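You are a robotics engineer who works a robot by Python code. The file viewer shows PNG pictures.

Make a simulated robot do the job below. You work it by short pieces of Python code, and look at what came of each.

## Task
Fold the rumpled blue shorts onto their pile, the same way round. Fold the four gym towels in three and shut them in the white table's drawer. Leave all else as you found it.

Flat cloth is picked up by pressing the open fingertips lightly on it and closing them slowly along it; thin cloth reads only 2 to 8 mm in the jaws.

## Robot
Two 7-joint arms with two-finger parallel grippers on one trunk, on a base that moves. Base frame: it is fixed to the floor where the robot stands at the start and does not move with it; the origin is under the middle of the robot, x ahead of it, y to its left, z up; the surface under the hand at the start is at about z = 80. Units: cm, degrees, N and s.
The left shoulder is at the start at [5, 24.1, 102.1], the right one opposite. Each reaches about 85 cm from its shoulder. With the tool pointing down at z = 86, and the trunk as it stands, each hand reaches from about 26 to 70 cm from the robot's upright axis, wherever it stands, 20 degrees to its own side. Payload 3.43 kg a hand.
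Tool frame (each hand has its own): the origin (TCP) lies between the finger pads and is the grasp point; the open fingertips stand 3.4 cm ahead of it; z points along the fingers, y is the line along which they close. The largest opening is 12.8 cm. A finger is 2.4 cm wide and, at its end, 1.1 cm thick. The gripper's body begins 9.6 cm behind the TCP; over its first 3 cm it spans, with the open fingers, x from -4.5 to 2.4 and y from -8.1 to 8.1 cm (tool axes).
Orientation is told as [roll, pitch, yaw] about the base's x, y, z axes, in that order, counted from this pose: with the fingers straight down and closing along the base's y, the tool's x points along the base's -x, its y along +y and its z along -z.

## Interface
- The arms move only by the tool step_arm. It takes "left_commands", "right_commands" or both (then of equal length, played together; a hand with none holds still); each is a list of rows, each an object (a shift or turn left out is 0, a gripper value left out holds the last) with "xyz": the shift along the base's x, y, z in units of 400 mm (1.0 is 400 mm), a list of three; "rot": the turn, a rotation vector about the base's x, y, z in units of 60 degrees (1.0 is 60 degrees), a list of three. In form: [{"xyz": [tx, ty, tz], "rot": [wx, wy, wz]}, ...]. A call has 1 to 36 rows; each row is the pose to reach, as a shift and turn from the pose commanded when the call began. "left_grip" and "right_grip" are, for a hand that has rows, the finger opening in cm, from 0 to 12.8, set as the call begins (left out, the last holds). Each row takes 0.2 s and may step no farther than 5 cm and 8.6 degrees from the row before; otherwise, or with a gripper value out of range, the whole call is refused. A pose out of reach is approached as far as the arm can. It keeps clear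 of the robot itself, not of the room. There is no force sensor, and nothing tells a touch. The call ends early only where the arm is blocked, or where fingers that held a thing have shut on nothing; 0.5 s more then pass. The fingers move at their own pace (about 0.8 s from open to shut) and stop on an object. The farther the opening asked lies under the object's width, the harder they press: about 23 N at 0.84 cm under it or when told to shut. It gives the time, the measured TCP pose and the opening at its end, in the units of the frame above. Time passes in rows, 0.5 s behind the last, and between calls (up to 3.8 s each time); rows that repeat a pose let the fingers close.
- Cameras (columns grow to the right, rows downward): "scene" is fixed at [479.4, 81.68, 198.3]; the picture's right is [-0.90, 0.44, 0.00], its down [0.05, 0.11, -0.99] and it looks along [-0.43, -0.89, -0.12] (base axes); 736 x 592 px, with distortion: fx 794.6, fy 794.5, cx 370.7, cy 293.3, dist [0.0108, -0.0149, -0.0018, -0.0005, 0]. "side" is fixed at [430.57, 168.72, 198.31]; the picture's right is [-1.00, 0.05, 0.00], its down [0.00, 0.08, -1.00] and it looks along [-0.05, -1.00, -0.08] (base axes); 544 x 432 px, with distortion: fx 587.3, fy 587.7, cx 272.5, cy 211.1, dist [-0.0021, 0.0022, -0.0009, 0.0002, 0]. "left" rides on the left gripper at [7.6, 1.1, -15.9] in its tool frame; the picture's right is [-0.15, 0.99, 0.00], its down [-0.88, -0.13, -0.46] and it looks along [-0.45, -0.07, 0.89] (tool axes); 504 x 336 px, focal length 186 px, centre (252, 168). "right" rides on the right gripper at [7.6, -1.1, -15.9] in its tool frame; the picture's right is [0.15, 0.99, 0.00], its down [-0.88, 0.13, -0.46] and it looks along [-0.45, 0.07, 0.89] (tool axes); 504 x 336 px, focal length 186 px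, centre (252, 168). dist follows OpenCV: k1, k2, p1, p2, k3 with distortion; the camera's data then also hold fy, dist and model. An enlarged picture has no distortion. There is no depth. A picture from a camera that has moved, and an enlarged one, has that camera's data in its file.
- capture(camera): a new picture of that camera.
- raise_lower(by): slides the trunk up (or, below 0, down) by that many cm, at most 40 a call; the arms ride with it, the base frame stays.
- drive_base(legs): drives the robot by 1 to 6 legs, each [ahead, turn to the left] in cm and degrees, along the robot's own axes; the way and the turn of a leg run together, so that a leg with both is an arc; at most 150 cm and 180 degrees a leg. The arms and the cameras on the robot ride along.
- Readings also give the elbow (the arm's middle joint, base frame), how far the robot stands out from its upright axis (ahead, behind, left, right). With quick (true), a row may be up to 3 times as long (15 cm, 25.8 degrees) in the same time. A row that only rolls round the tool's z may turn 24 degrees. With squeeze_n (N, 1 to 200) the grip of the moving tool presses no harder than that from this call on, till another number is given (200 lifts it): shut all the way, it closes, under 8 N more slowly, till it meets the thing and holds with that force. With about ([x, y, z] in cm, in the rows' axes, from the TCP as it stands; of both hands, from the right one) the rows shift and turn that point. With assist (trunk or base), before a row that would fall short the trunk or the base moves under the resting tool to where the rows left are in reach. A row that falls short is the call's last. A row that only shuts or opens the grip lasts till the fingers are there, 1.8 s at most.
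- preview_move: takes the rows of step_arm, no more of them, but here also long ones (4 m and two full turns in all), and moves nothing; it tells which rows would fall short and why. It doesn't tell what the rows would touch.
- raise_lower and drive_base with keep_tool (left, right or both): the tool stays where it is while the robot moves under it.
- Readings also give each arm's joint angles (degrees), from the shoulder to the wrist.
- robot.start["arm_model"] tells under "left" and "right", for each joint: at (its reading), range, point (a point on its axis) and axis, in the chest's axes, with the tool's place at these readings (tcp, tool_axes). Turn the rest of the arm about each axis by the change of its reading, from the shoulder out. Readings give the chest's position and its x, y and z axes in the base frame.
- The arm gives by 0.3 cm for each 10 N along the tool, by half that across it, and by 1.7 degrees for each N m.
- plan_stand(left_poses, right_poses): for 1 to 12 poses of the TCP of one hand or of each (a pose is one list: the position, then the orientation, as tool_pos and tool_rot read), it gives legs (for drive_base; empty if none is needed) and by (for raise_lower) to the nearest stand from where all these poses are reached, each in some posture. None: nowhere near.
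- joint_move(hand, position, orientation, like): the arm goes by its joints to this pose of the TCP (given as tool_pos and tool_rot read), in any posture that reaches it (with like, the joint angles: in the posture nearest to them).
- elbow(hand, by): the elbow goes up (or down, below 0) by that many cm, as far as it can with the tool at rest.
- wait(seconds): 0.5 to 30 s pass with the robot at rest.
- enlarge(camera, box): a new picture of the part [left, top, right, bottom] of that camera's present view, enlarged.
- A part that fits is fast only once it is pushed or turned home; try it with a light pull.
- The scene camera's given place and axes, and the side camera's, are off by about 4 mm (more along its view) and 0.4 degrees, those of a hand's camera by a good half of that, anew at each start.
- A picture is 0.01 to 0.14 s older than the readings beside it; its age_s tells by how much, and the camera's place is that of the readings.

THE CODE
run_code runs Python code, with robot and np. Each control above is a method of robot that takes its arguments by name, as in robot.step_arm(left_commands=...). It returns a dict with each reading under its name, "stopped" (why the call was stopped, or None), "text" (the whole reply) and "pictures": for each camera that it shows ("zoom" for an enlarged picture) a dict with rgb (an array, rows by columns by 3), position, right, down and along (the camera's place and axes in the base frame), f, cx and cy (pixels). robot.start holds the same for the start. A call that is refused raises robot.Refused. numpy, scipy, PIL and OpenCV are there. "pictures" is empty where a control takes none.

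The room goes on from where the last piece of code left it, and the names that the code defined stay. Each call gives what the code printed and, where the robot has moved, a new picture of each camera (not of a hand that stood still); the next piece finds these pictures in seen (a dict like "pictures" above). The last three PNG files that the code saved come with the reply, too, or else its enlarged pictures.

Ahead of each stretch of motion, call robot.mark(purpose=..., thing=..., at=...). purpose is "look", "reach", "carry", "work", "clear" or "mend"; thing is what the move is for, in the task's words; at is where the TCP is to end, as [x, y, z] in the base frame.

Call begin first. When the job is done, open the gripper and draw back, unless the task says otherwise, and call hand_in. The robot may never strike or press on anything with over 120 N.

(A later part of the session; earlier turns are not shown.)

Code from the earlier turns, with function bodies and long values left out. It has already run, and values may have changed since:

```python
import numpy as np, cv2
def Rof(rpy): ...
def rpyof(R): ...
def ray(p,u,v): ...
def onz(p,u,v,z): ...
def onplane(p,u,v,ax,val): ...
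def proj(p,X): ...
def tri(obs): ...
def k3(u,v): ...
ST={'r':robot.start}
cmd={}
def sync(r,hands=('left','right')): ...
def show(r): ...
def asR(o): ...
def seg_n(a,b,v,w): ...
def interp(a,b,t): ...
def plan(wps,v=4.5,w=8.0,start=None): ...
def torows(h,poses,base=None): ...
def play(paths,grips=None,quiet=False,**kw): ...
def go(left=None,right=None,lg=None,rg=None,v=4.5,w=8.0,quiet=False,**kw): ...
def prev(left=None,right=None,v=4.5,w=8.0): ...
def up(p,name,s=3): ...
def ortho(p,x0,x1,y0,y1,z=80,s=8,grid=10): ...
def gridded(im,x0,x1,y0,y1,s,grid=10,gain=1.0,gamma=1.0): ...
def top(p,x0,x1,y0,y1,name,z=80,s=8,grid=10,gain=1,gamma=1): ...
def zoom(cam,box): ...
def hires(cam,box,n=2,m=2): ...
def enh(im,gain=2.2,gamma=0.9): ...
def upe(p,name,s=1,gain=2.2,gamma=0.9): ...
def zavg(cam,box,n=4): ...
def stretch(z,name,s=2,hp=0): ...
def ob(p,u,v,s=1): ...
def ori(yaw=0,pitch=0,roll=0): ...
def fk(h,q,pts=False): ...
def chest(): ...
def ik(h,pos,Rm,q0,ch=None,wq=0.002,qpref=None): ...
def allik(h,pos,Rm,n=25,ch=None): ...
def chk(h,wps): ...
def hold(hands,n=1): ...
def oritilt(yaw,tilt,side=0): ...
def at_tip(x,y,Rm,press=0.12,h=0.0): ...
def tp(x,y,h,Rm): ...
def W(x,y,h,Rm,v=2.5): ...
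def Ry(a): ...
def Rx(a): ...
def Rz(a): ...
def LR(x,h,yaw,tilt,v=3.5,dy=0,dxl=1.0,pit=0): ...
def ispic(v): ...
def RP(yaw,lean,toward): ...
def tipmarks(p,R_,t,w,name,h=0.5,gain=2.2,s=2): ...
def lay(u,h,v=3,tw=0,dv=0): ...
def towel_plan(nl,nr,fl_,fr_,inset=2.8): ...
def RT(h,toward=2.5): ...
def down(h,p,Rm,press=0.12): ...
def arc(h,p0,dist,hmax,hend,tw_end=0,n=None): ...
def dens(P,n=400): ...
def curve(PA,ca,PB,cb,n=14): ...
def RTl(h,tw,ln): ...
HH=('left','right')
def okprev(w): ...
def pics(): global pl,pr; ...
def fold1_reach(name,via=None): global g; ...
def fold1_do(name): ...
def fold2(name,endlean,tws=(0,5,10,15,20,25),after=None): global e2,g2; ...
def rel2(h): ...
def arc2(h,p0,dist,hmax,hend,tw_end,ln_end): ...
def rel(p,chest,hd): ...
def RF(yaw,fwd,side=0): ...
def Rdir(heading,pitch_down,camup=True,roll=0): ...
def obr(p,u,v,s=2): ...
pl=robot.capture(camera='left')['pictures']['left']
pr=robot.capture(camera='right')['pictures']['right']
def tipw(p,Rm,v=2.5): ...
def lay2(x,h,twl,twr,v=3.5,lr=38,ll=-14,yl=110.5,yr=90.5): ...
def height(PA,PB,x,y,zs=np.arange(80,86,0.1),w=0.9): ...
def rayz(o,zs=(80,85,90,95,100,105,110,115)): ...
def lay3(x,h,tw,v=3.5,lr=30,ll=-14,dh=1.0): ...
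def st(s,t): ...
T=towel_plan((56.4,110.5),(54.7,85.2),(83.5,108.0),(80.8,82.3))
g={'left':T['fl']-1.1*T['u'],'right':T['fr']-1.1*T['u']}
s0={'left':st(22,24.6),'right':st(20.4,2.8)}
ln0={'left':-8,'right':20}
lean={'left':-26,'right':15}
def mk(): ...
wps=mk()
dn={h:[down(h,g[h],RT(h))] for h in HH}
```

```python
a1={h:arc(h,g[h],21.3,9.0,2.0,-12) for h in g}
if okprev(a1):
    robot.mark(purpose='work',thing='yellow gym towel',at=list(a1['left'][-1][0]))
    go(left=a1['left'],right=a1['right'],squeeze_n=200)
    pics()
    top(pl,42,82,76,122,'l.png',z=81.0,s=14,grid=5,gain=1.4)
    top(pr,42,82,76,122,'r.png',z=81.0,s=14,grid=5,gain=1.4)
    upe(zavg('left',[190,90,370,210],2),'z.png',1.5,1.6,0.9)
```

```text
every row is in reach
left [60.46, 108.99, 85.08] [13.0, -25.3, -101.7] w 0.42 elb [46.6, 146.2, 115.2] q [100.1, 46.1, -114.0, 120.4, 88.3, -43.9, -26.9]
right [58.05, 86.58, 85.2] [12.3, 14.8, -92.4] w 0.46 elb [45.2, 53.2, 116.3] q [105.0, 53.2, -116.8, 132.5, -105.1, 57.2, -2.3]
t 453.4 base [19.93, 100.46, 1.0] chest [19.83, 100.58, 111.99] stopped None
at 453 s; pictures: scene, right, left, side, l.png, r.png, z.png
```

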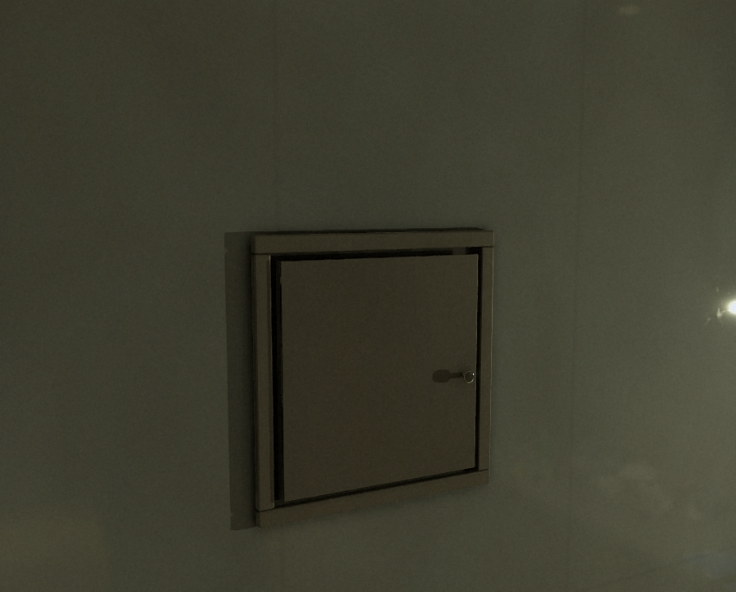

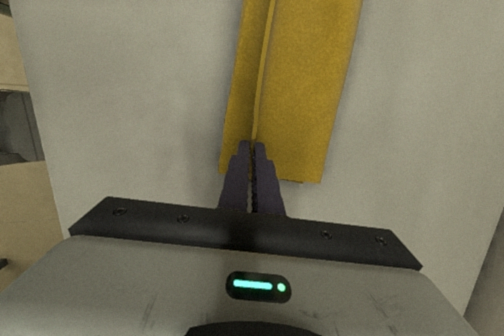

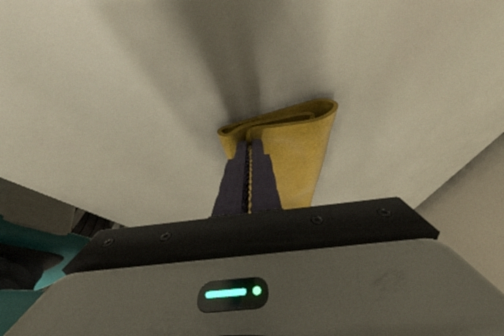

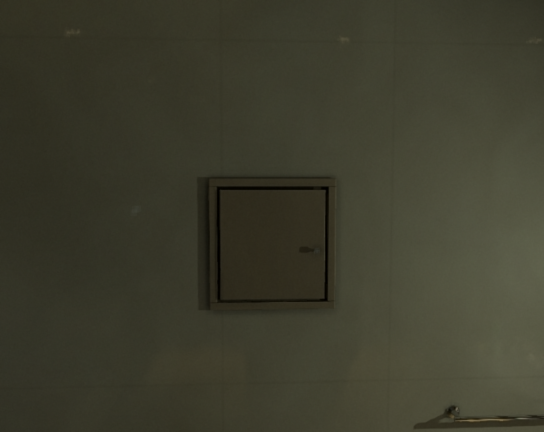

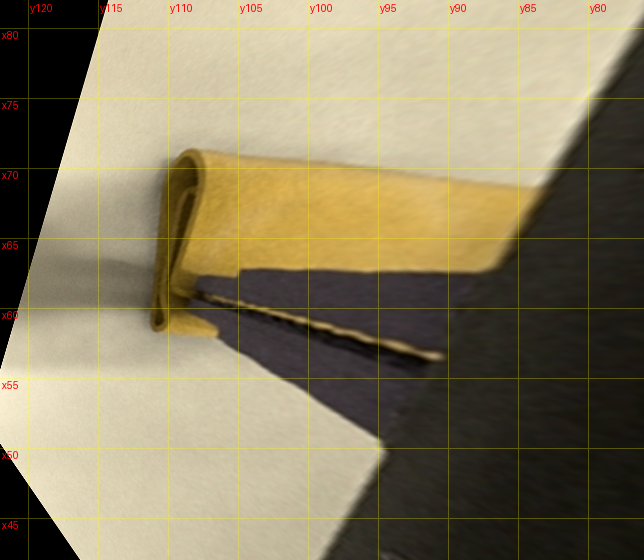

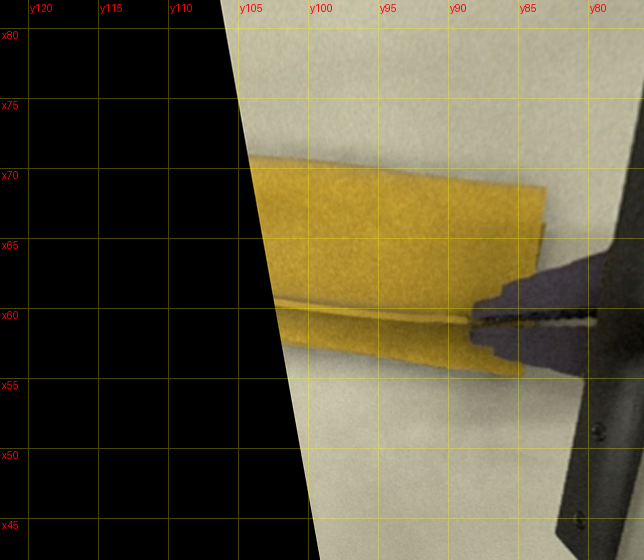

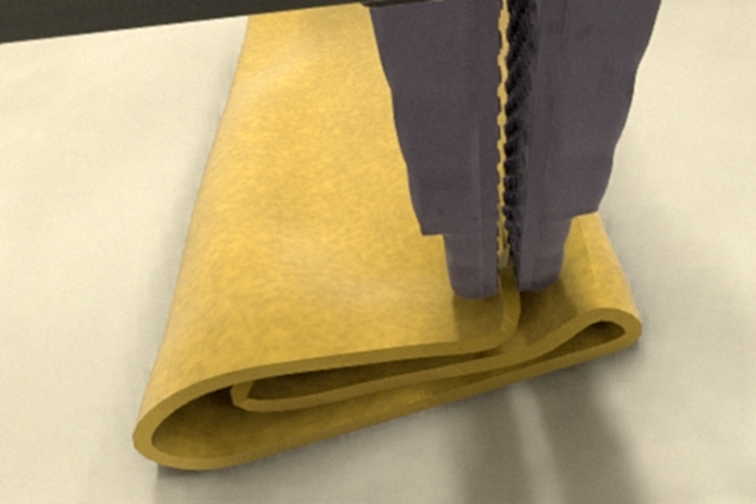

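```python
T=towel_plan((58.4,110.3),(55.3,84.7),(71.2,109.0),(68.6,83.3)); print(T)
lean={'left':-20,'right':18}
g={'left':T['nl']+1.7*T['u'],'right':T['nr']+1.7*T['u']}
wps={h:[(cmd[h][0],None),(cmd[h][0]+[0,0,0.4],None,0.15),W(*g[h],3.6,RT(h,-10),1.2)] for h in HH}
if okprev(wps):
    robot.mark(purpose='reach',thing='folded yellow gym towel',at=list(wps['left'][-1][0]))
    go(left=wps['left'],right=wps['right'],lg=5.4,rg=5.4)
    pics()
    top(pl,42,82,76,122,'l.png',z=81.2,s=14,grid=5,gain=1.4)
    top(pr,42,82,76,122,'r.png',z=81.2,s=14,grid=5,gain=1.4)
    upe(zavg('left',[190,80,370,200],2),'z.png',1.5,1.6,0.9)
```

```text
{'u': array([ 0.99, -0.1 ]), 'v': array([0.1 , 0.99]), 'L': 13.11964176340193, 'yaw': -5.906141113770473, 'nl': array([ 58.11, 107.51]), 'nr': array([55.59, 87.49]), 'fl': array([ 70.91, 106.21]), 'fr': array([68.89, 86.09])}
every row is in reach
left [59.34, 108.58, 86.76] [10.3, -19.6, -99.4] w 5.36 elb [47.9, 144.5, 117.3] q [104.1, 41.8, -112.9, 121.9, 89.3, -51.2, -19.6]
right [56.67, 86.37, 86.76] [10.8, 17.4, -92.8] w 5.43 elb [43.5, 51.9, 116.7] q [107.3, 57.0, -116.5, 135.1, -101.0, 56.4, -4.5]
t 455.7 base [19.93, 100.46, 1.0] chest [19.83, 100.58, 112.07] stopped None
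at 456 s; pictures: scene, right, left, side, l.png, r.png, z.png
```

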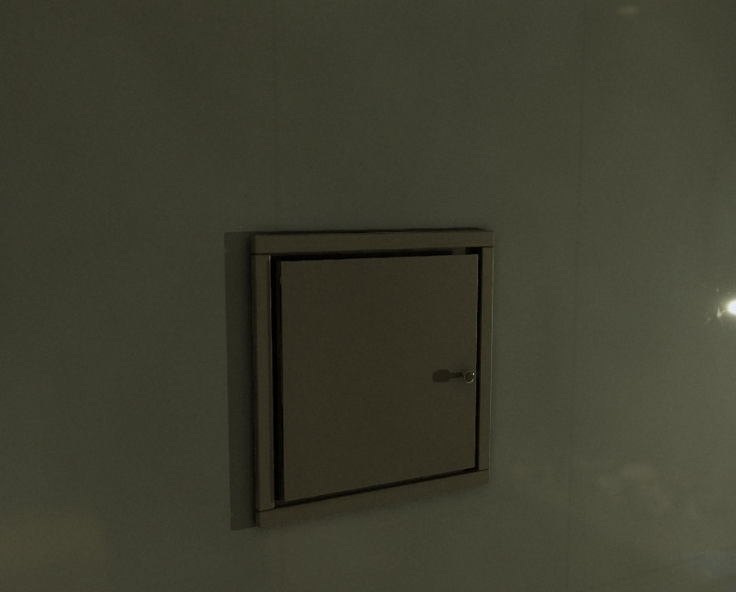

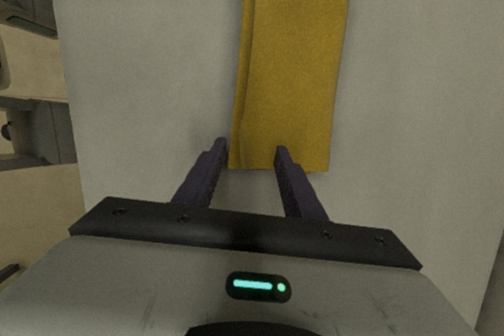

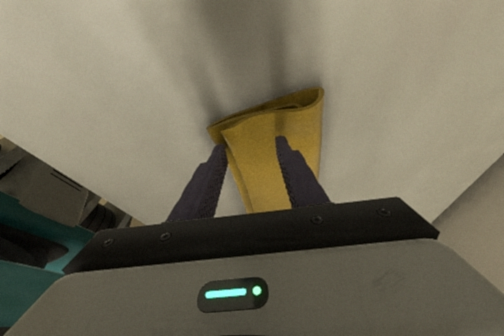

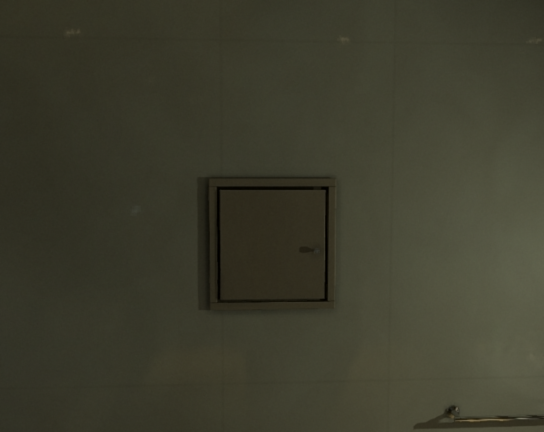

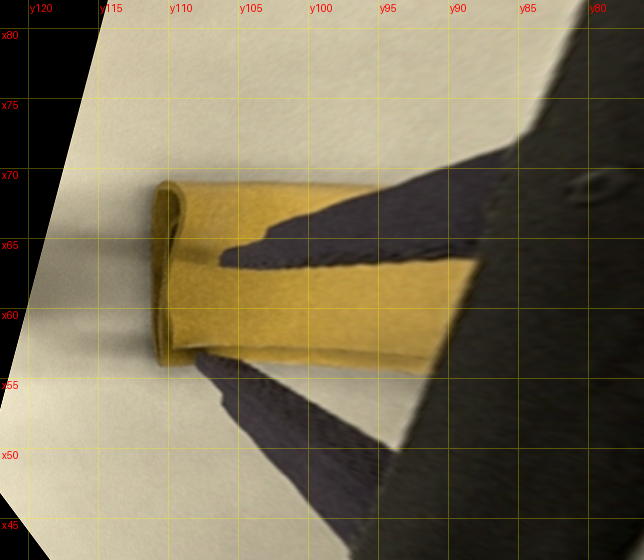

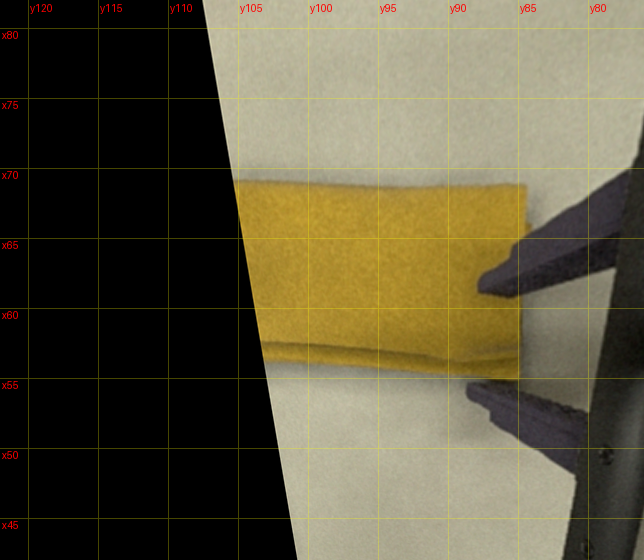

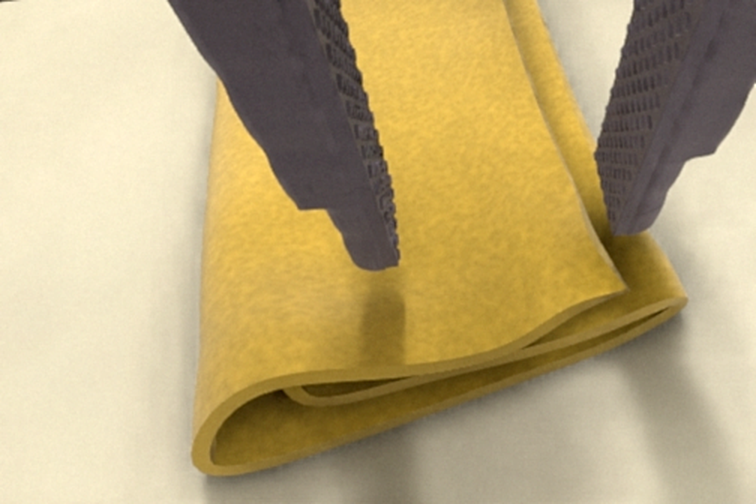

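```python
T=towel_plan((56.1,110.6),(55.0,84.9),(69.0,110.7),(68.8,84.5)); T['yaw']=-2.0
g={'left':T['nl']+1.8*T['u'],'right':T['nr']+1.8*T['u']}
wps={h:[W(*g[h],2.8,RT(h,-9),1.8),(at_tip(*g[h],RT(h,-9))+[0,0,0.45],RT(h,-9),1.2)] for h in HH}
if okprev(wps):
    go(left=wps['left'],right=wps['right'])
    pics()
    upe(zavg('left',[190,80,370,200],2),'l.png',1.5,1.6,0.9)
    upe(zavg('right',[180,90,360,210],2),'r.png',1.5,1.6,0.9)
```

```text
every row is in reach
left [57.38, 109.0, 84.05] [9.8, -20.0, -95.5] w 5.36 elb [47.8, 144.7, 116.4] q [102.0, 42.3, -116.7, 125.8, 80.3, -48.2, -9.6]
right [56.29, 86.71, 84.13] [9.5, 17.6, -89.1] w 5.43 elb [44.3, 52.2, 115.6] q [103.1, 55.8, -118.2, 132.8, -102.8, 53.2, -9.3]
t 457.0 base [19.93, 100.46, 1.0] chest [19.77, 100.59, 112.25] stopped None
at 457 s; pictures: scene, right, left, side, l.png, r.png
```

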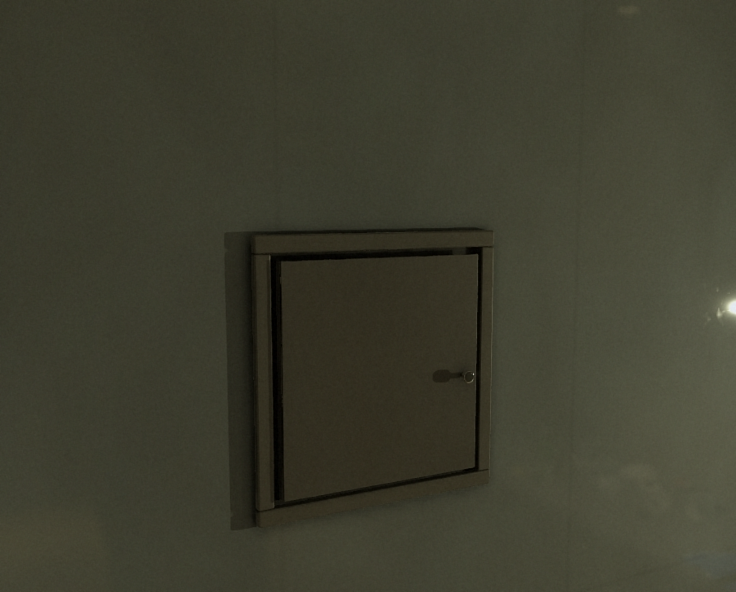

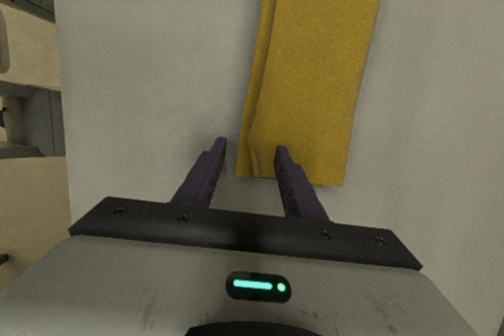

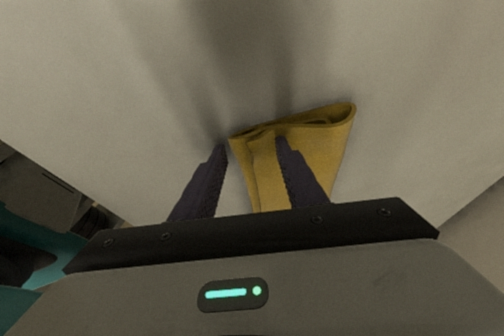

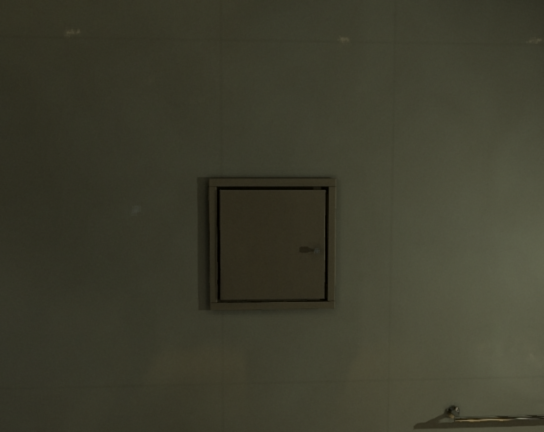

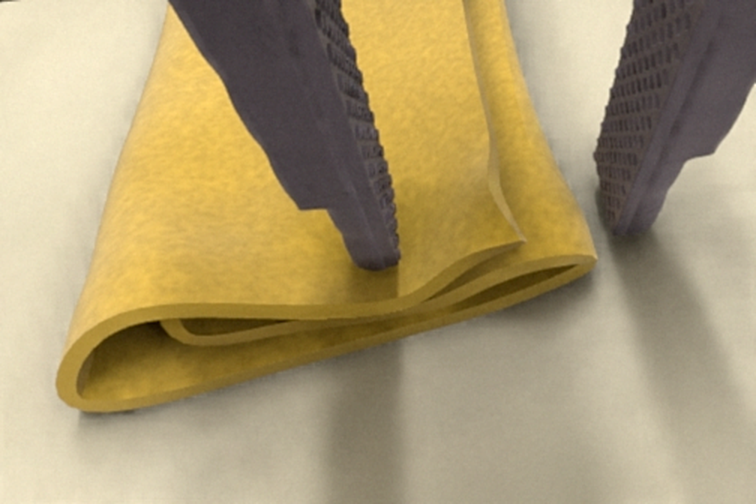

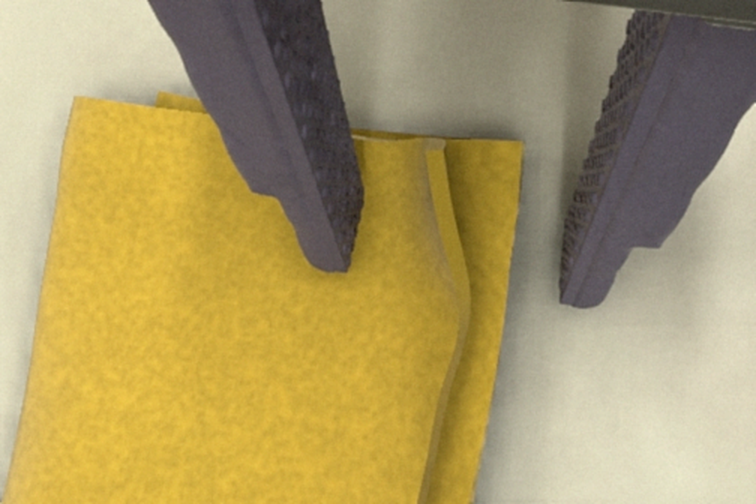

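```python
r=play(hold(HH,1),{'left':0,'right':0},squeeze_n=30)
upe(zavg('left',[190,80,370,200],2),'l.png',1.5,1.6,0.9)
upe(zavg('right',[180,90,360,210],2),'r.png',1.5,1.6,0.9)
```

```text
left [57.41, 108.92, 84.1] [10.0, -19.9, -95.3] w 1.52 elb [47.9, 144.7, 116.4] q [102.0, 42.2, -116.6, 125.9, 79.7, -48.4, -8.7]
right [56.29, 86.77, 84.19] [10.1, 18.2, -88.6] w 0.87 elb [44.0, 52.0, 115.5] q [102.9, 56.4, -118.2, 133.1, -103.4, 52.6, -9.6]
t 458.3 base [19.93, 100.46, 1.0] chest [19.75, 100.59, 112.23] stopped None
at 458 s; pictures: scene, right, left, side, l.png, r.png
```

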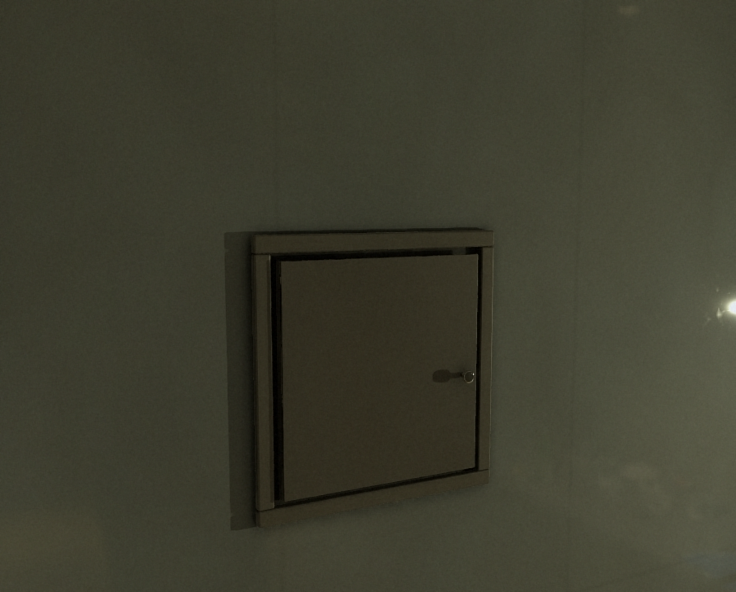

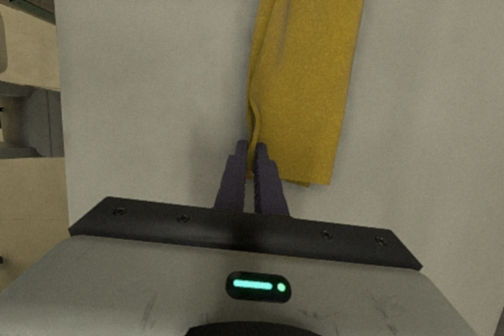

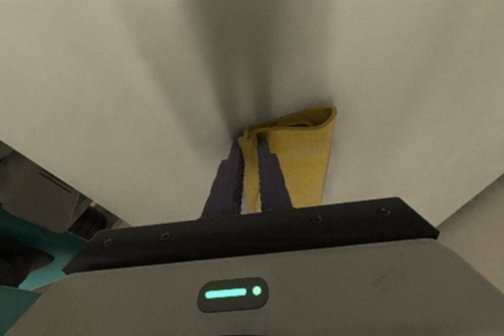

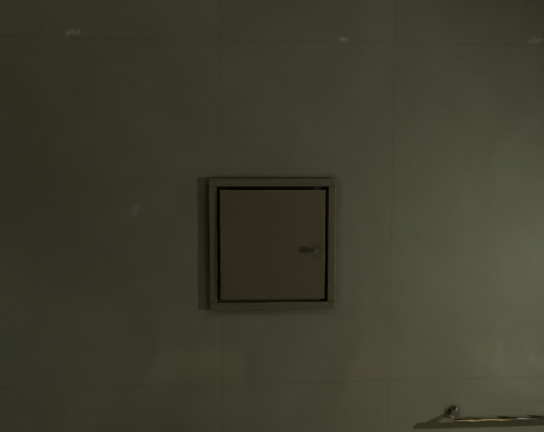

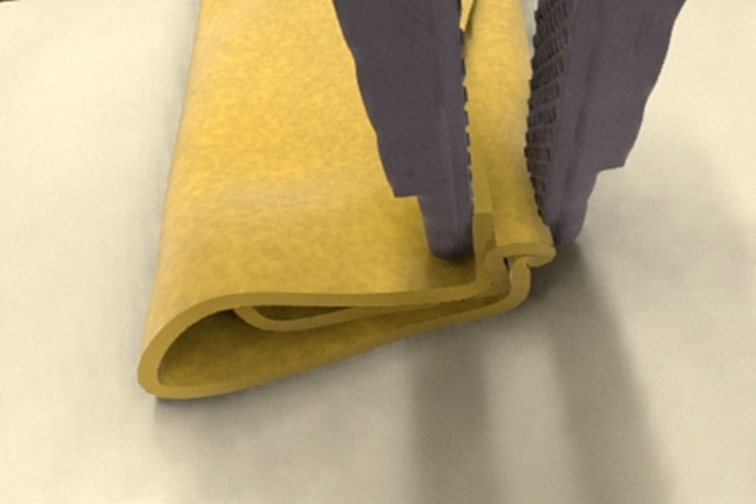

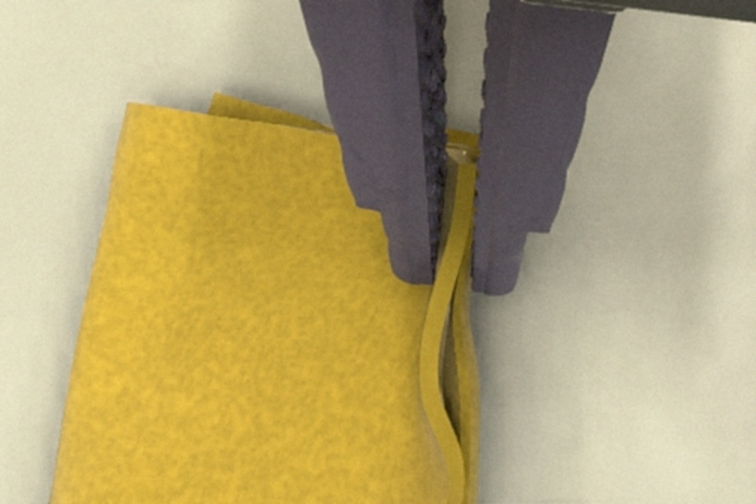

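```python
wps={h:[W(*(g[h]+0.5*T['u']),3,RT(h,-8),1.8),W(*(g[h]+3*T['u']),10,RT(h,-4),3),W(59.5,100.5+(10 if h=='left' else -10)+0.3*0,21,RP(1,lean[h],0),3.2)] for h in HH}
print(np.linalg.norm(g['left']-g['right']))
if okprev(wps):
    robot.mark(purpose='carry',thing='folded yellow gym towel',at=[62,37,85])
    go(left=wps['left'],right=wps['right'],squeeze_n=200)
    pics()
    upe(zavg('left',[190,80,370,220],2),'l.png',1.5,1.6,0.9)
    upe(zavg('right',[170,20,350,200],2),'r.png',1.5,1.6,0.9)
```

```text
20.12708994051834
every row is in reach
left [59.43, 111.7, 104.22] [0.1, -19.8, -89.4] w 1.48 elb [44.3, 145.59, 123.7] q [120.5, 44.9, -100.0, 110.6, 122.8, -75.8, -26.7]
right [59.55, 89.48, 104.23] [0.4, 18.0, -88.8] w 0.76 elb [45.3, 55.9, 123.9] q [121.8, 46.2, -100.8, 111.4, -57.6, 77.5, -26.8]
t 460.7 base [19.93, 100.46, 1.0] chest [19.83, 100.57, 112.15] stopped None
at 461 s; pictures: scene, right, left, side, l.png, r.png
```

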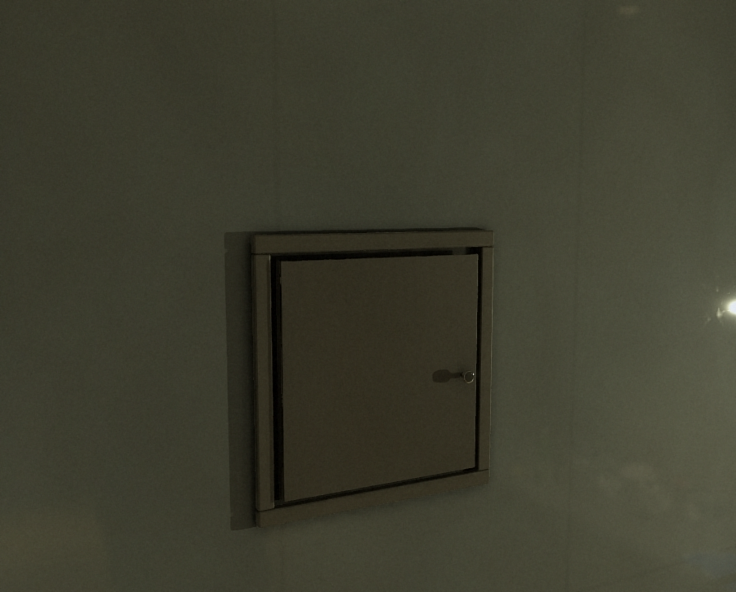

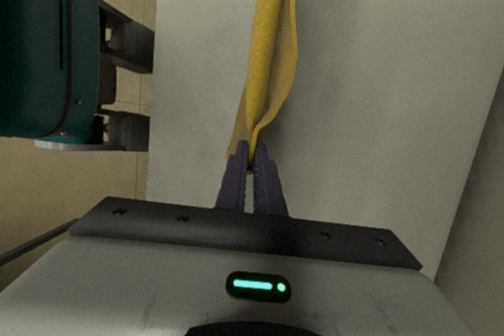

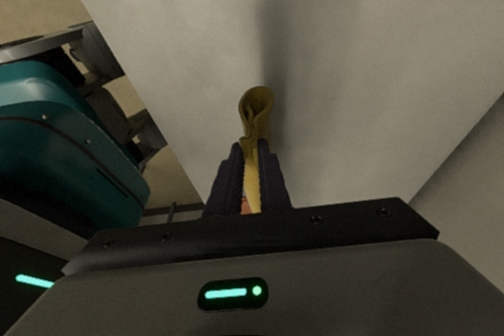

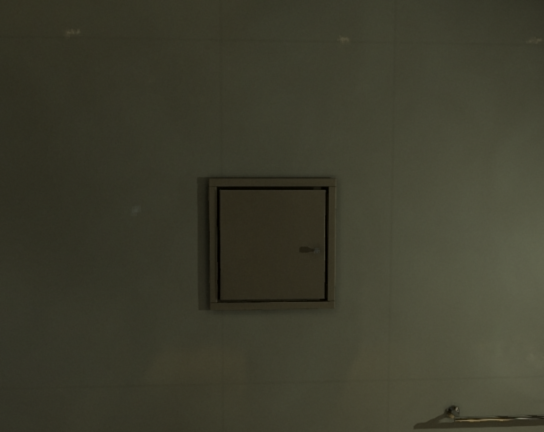

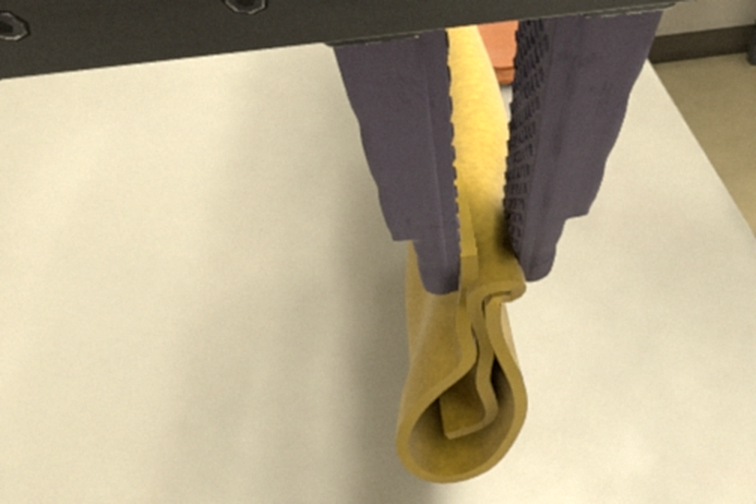

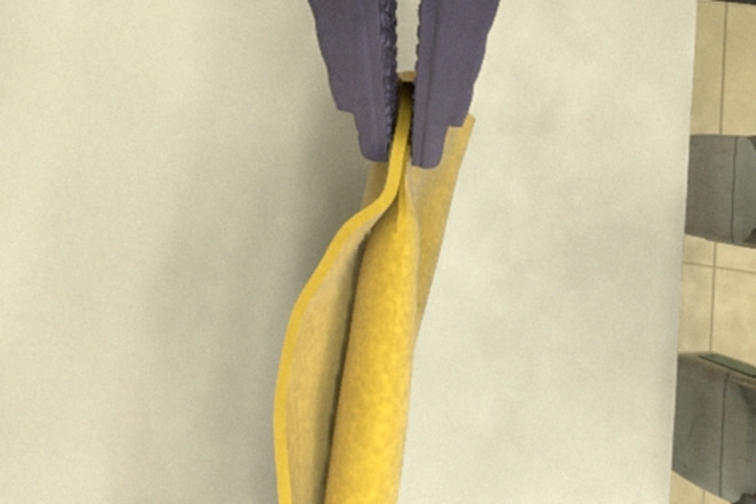

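```python
robot.mark(purpose='carry',thing='folded yellow gym towel',at=[62,37,85])
r=robot.drive_base(legs=[[-11,-91],[85.5,0],[-8,90]])
sync(r); show(r); print(r['text'][:400])
pics()
```

```text
left [47.37, 37.42, 104.19] [0.0, -20.0, -89.1] w 1.03 elb [32.4, 71.5, 123.6] q [120.2, 45.0, -99.7, 110.7, 122.6, -75.7, -26.1]
right [47.51, 15.23, 104.22] [-0.1, 17.9, -88.9] w 0.76 elb [33.2, -18.2, 123.8] q [121.5, 46.0, -100.7, 111.0, -57.4, 77.9, -26.9]
t 473.7 base [7.76, 26.3, 1.1] chest [7.79, 26.41, 112.15] stopped None
t: 473.7
left_tool_pos: [47.37, 37.42, 104.19]
left_tool_rot: [0.0, -20.0, -89.1]
left_width: 1.03
left_joint angles: [120.2, 45.0, -99.7, 110.7, 122.6, -75.7, -26.1]
left_elbow: [32.4, 71.5, 123.6]
right_tool_pos: [47.51, 15.23, 104.22]
right_tool_rot: [-0.1, 17.9, -88.9]
right_width: 0.76
right_joint angles: [121.5, 46.0, -100.7, 111.0, -57.4, 77.9, -26.9]
right_elbow: [33.2, -18.2, 123.8]
trunk
at 474 s; pictures: scene, right, left, side
```

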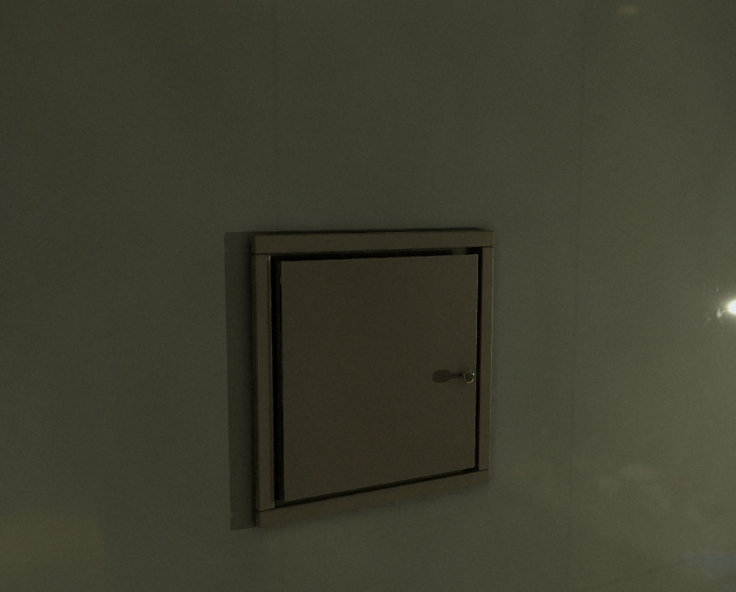

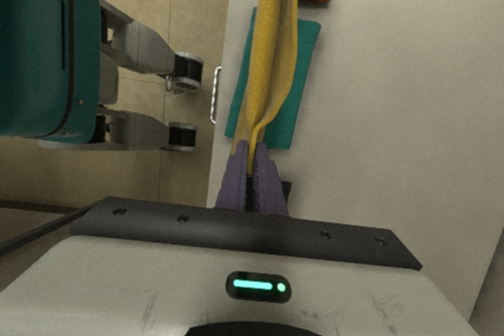

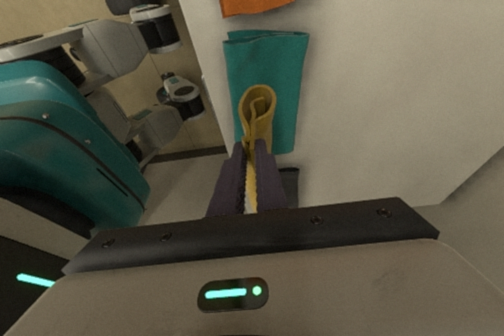

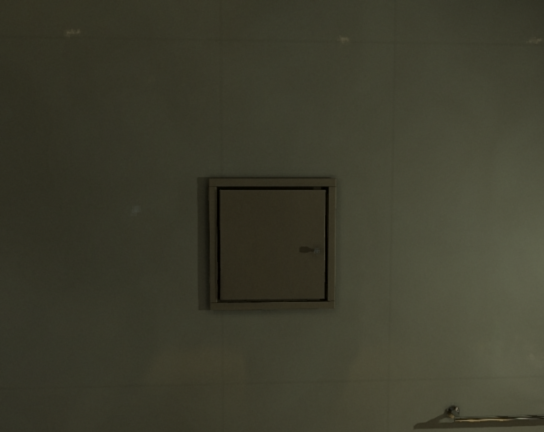

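```python
top(pl,30,80,0,56,'l.png',z=81.2,s=12,grid=5,gain=1.6)
top(pr,30,80,0,56,'r.png',z=81.2,s=12,grid=5,gain=1.6)
upe(zavg('left',[200,70,310,220],2),'z.png',1.5,1.8,0.8)
H1=zavg('right',[190,50,250,140],3)
```

```text
at 474 s; pictures: l.png, r.png, z.png
```

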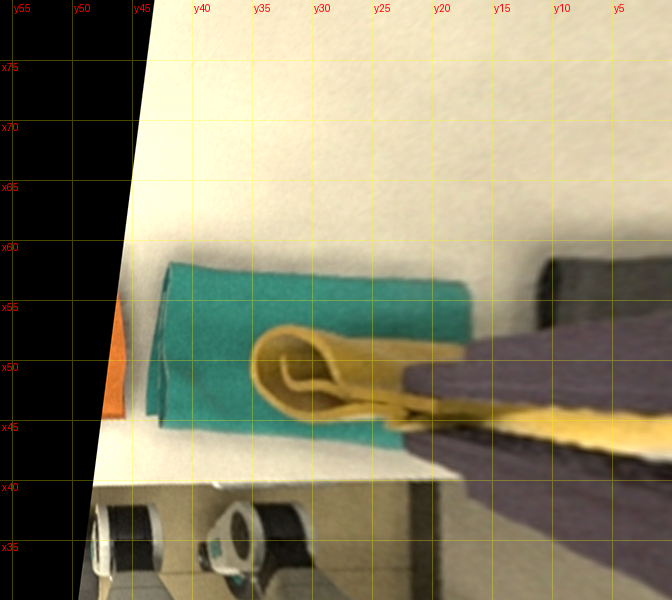

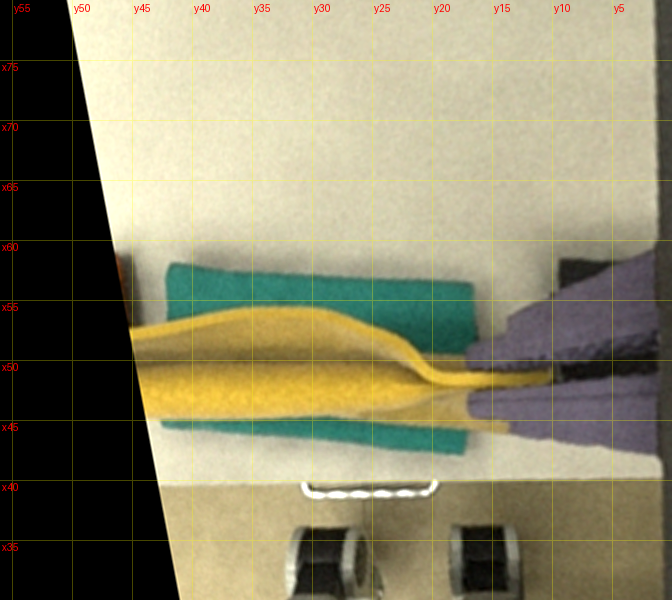

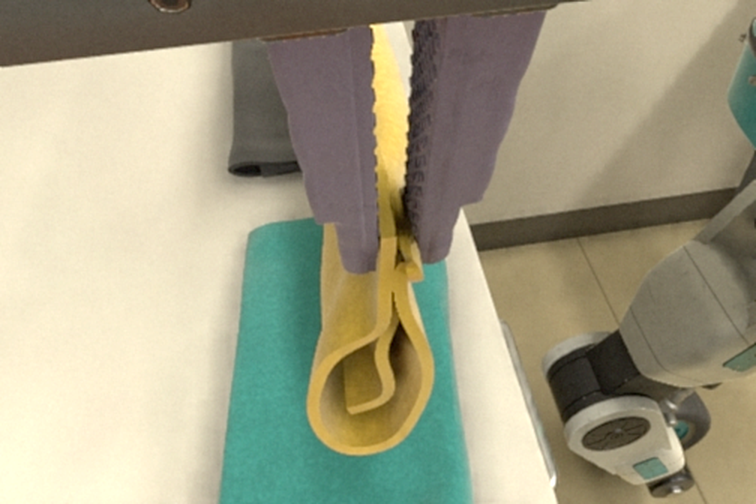

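```python
def pk(x,h,tw,v,yl=37.2,yr=16.8,yaw=1.0): return (W(x-0.2,yl,h,RP(yaw,lean['left'],tw),v),W(x+0.2,yr,h,RP(yaw,lean['right'],tw),v))
P=[pk(66,18,-10,4),pk(72.5,14,-14,3),pk(72.3,10.5,-14,2.2),pk(69.8,7.2,-14,2.4),pk(66.3,4.4,-14,2.4),pk(63,2.7,-14,2.0)]
L=[p[0] for p in P]; Rr=[p[1] for p in P]
if okprev({'left':L,'right':Rr}):
    robot.mark(purpose='carry',thing='folded yellow gym towel',at=list(L[-1][0]))
    go(left=L,right=Rr)
    pics()
    upe(zavg('left',[190,80,370,200],2),'l.png',1.5,1.6,0.9)
    upe(zavg('right',[160,10,360,200],2),'r.png',1.5,1.6,0.9)
    top(pr,36,80,0,48,'z.png',z=81.2,s=12,grid=5,gain=1.6)
```

```text
every row is in reach
left [61.98, 38.33, 85.8] [14.8, -19.5, -93.7] w 1.03 elb [37.7, 68.3, 115.5] q [99.2, 37.2, -111.6, 94.0, 97.4, -49.4, -38.1]
right [62.42, 15.78, 85.82] [14.7, 17.6, -84.4] w 0.76 elb [39.1, -14.3, 115.8] q [99.7, 36.9, -111.8, 93.9, -83.5, 50.9, -37.6]
t 477.7 base [7.76, 26.3, 1.1] chest [7.79, 26.44, 112.14] stopped None
at 478 s; pictures: scene, right, left, side, l.png, r.png, z.png
```

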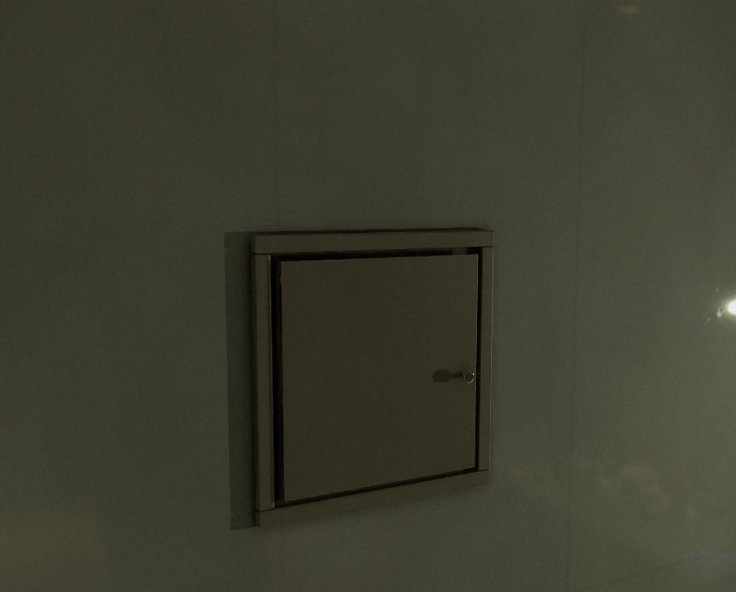

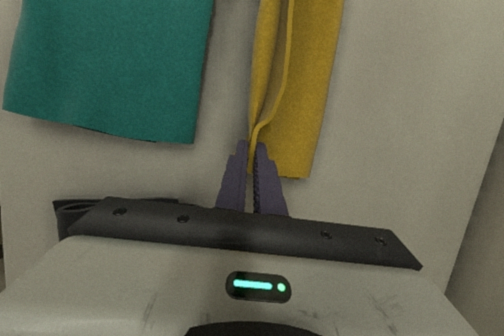

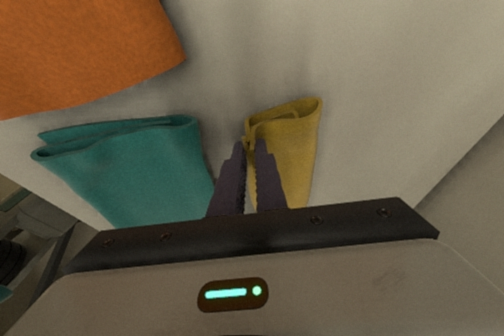

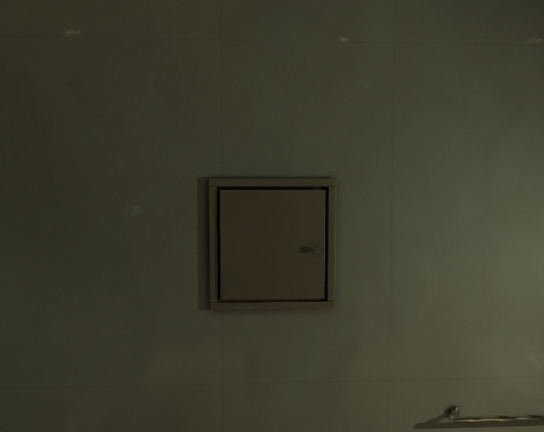

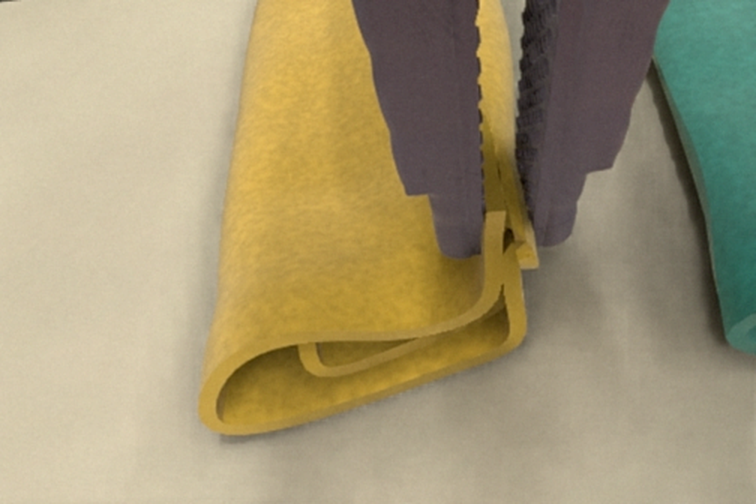

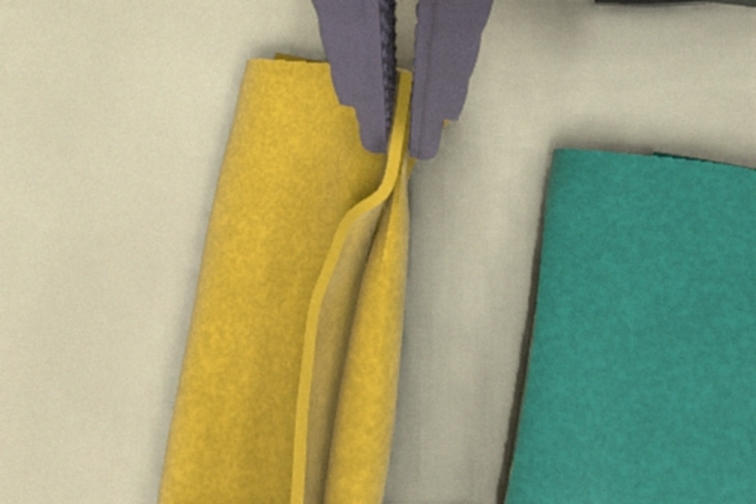

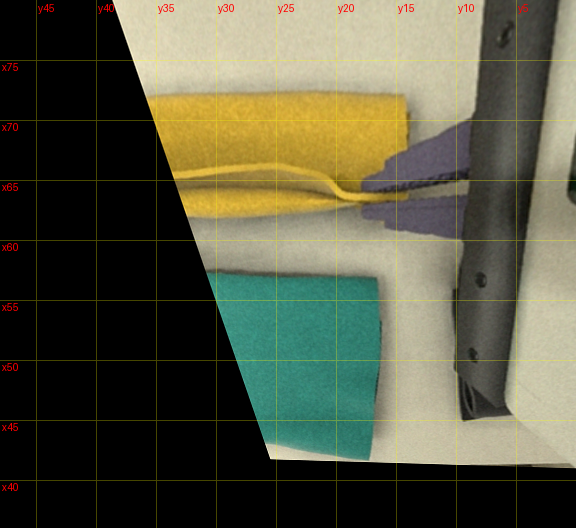

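```python
P=[pk(61.2,3.2,-14,1.0),pk(60,7,-14,2.5)]
L=[(cmd['left'][0],None),(cmd['left'][0]+[0,0,0.1],None,0.05)]+[p[0] for p in P]+[W(50,47,17,RP(0,-12,-5),4)]
Rr=[(cmd['right'][0],None),(cmd['right'][0]+[0,0,0.1],None,0.05)]+[p[1] for p in P]+[W(49.5,24.5,9,RP(0,8,-14),4)]
if okprev({'left':L,'right':Rr}):
    robot.mark(purpose='clear',thing='folded yellow gym towel',at=list(Rr[-1][0]))
    go(left=L,right=Rr,lg=3.2,rg=3.2)
    pics()
    top(pl,34,80,0,56,'l.png',z=81.2,s=12,grid=5,gain=1.6)
    top(pr,34,80,0,56,'r.png',z=81.2,s=12,grid=5,gain=1.6)
```

```text
every row is in reach
left [49.66, 47.75, 100.35] [5.4, -12.0, -90.9] w 3.23 elb [28.2, 75.7, 121.5] q [121.8, 56.5, -107.3, 113.2, 112.5, -79.3, -37.0]
right [48.66, 24.05, 92.31] [14.3, 7.6, -88.0] w 3.15 elb [40.1, -7.8, 123.9] q [115.0, 23.4, -110.0, 117.4, -88.6, 64.0, 3.0]
t 481.1 base [7.76, 26.3, 1.1] chest [7.78, 26.43, 112.15] stopped None
at 481 s; pictures: scene, right, left, side, l.png, r.png
```

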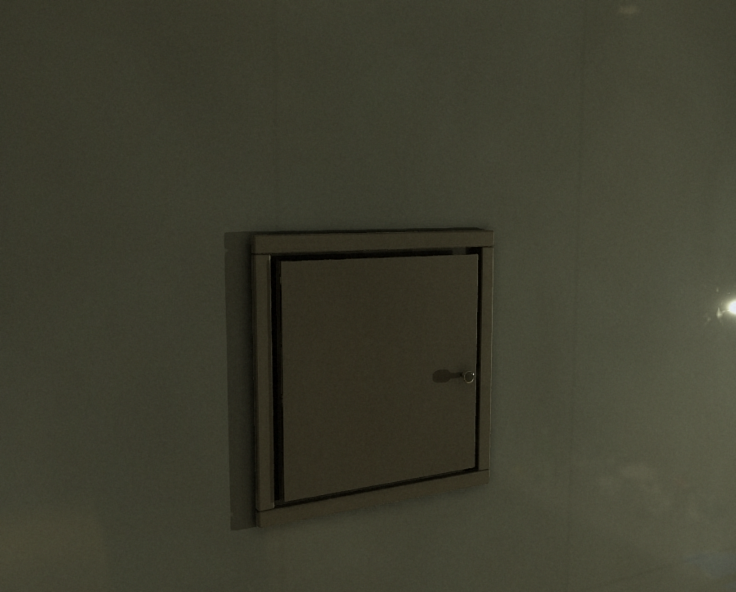

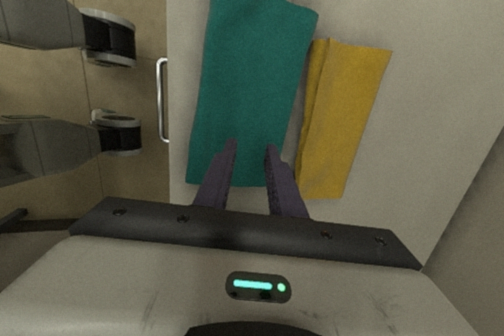

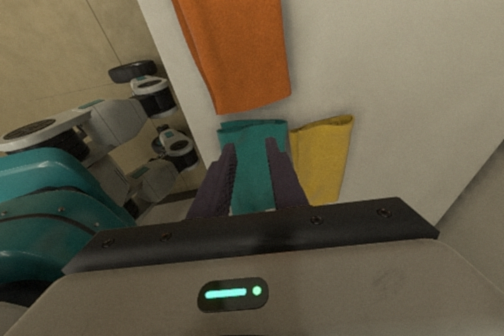

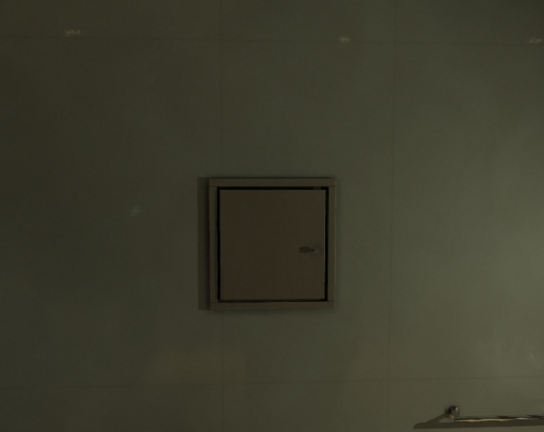

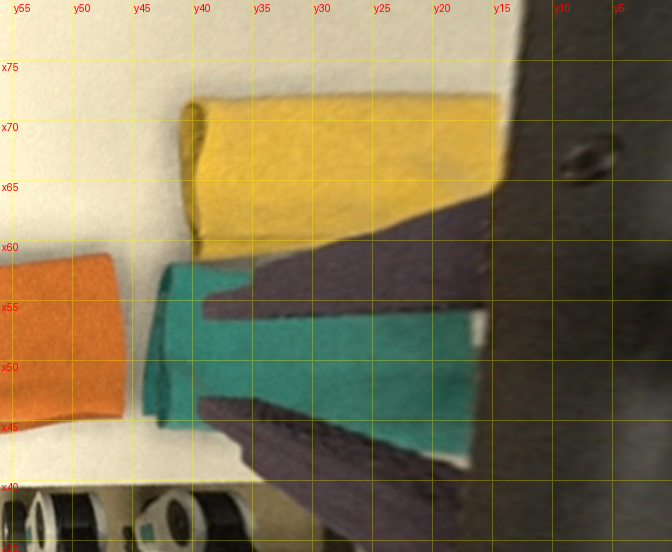

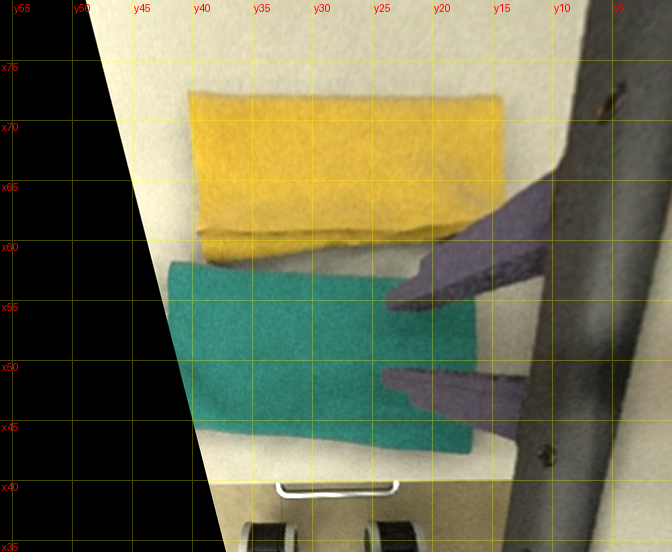

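```python
H2=zavg('right',[130,45,200,155],3)
robot.mark(purpose='reach',thing="white table's drawer",at=[37,27,72])
r=robot.drive_base(legs=[[-16,0]])
sync(r); show(r)
pics()
upe(pr,'r.png',2,1.6,0.8); upe(pl,'l.png',2,1.6,0.8)
print(r['text'])
```

```text
left [33.16, 47.48, 100.37] [5.4, -12.0, -90.9] w 3.23 elb [11.9, 75.4, 121.5] q [121.7, 56.3, -107.4, 113.0, 112.5, -79.4, -37.1]
right [32.13, 23.77, 92.39] [14.5, 7.7, -88.0] w 3.15 elb [23.7, -8.1, 123.8] q [115.0, 23.5, -110.1, 117.5, -88.7, 63.9, 3.0]
t 482.4 base [-8.6, 26.69, 0.9] chest [-8.79, 26.16, 112.15] stopped None
t: 482.4
left_tool_pos: [33.16, 47.48, 100.37]
left_tool_rot: [5.4, -12.0, -90.9]
left_width: 3.23
left_joint angles: [121.7, 56.3, -107.4, 113.0, 112.5, -79.4, -37.1]
left_elbow: [11.9, 75.4, 121.5]
right_tool_pos: [32.13, 23.77, 92.39]
right_tool_rot: [14.5, 7.7, -88.0]
right_width: 3.15
right_joint angles: [115.0, 23.5, -110.1, 117.5, -88.7, 63.9, 3.0]
right_elbow: [23.7, -8.1, 123.8]
trunk travel left (down, up): [-29.3, 10.8]
robot x, y, heading: [-8.6, 26.69, 0.9]
stands out: [48.0, 28.0, 56.0, 41.0]
chest position: [-8.79, 26.16, 112.15]
chest axes: [[0.9999, 0.0163, 0.0021], [-0.0163, 0.9999, 0.0], [-0.0021, 0.0, 1.0]]
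at 482 s; pictures: scene, right, left, side, r.png, l.png
```

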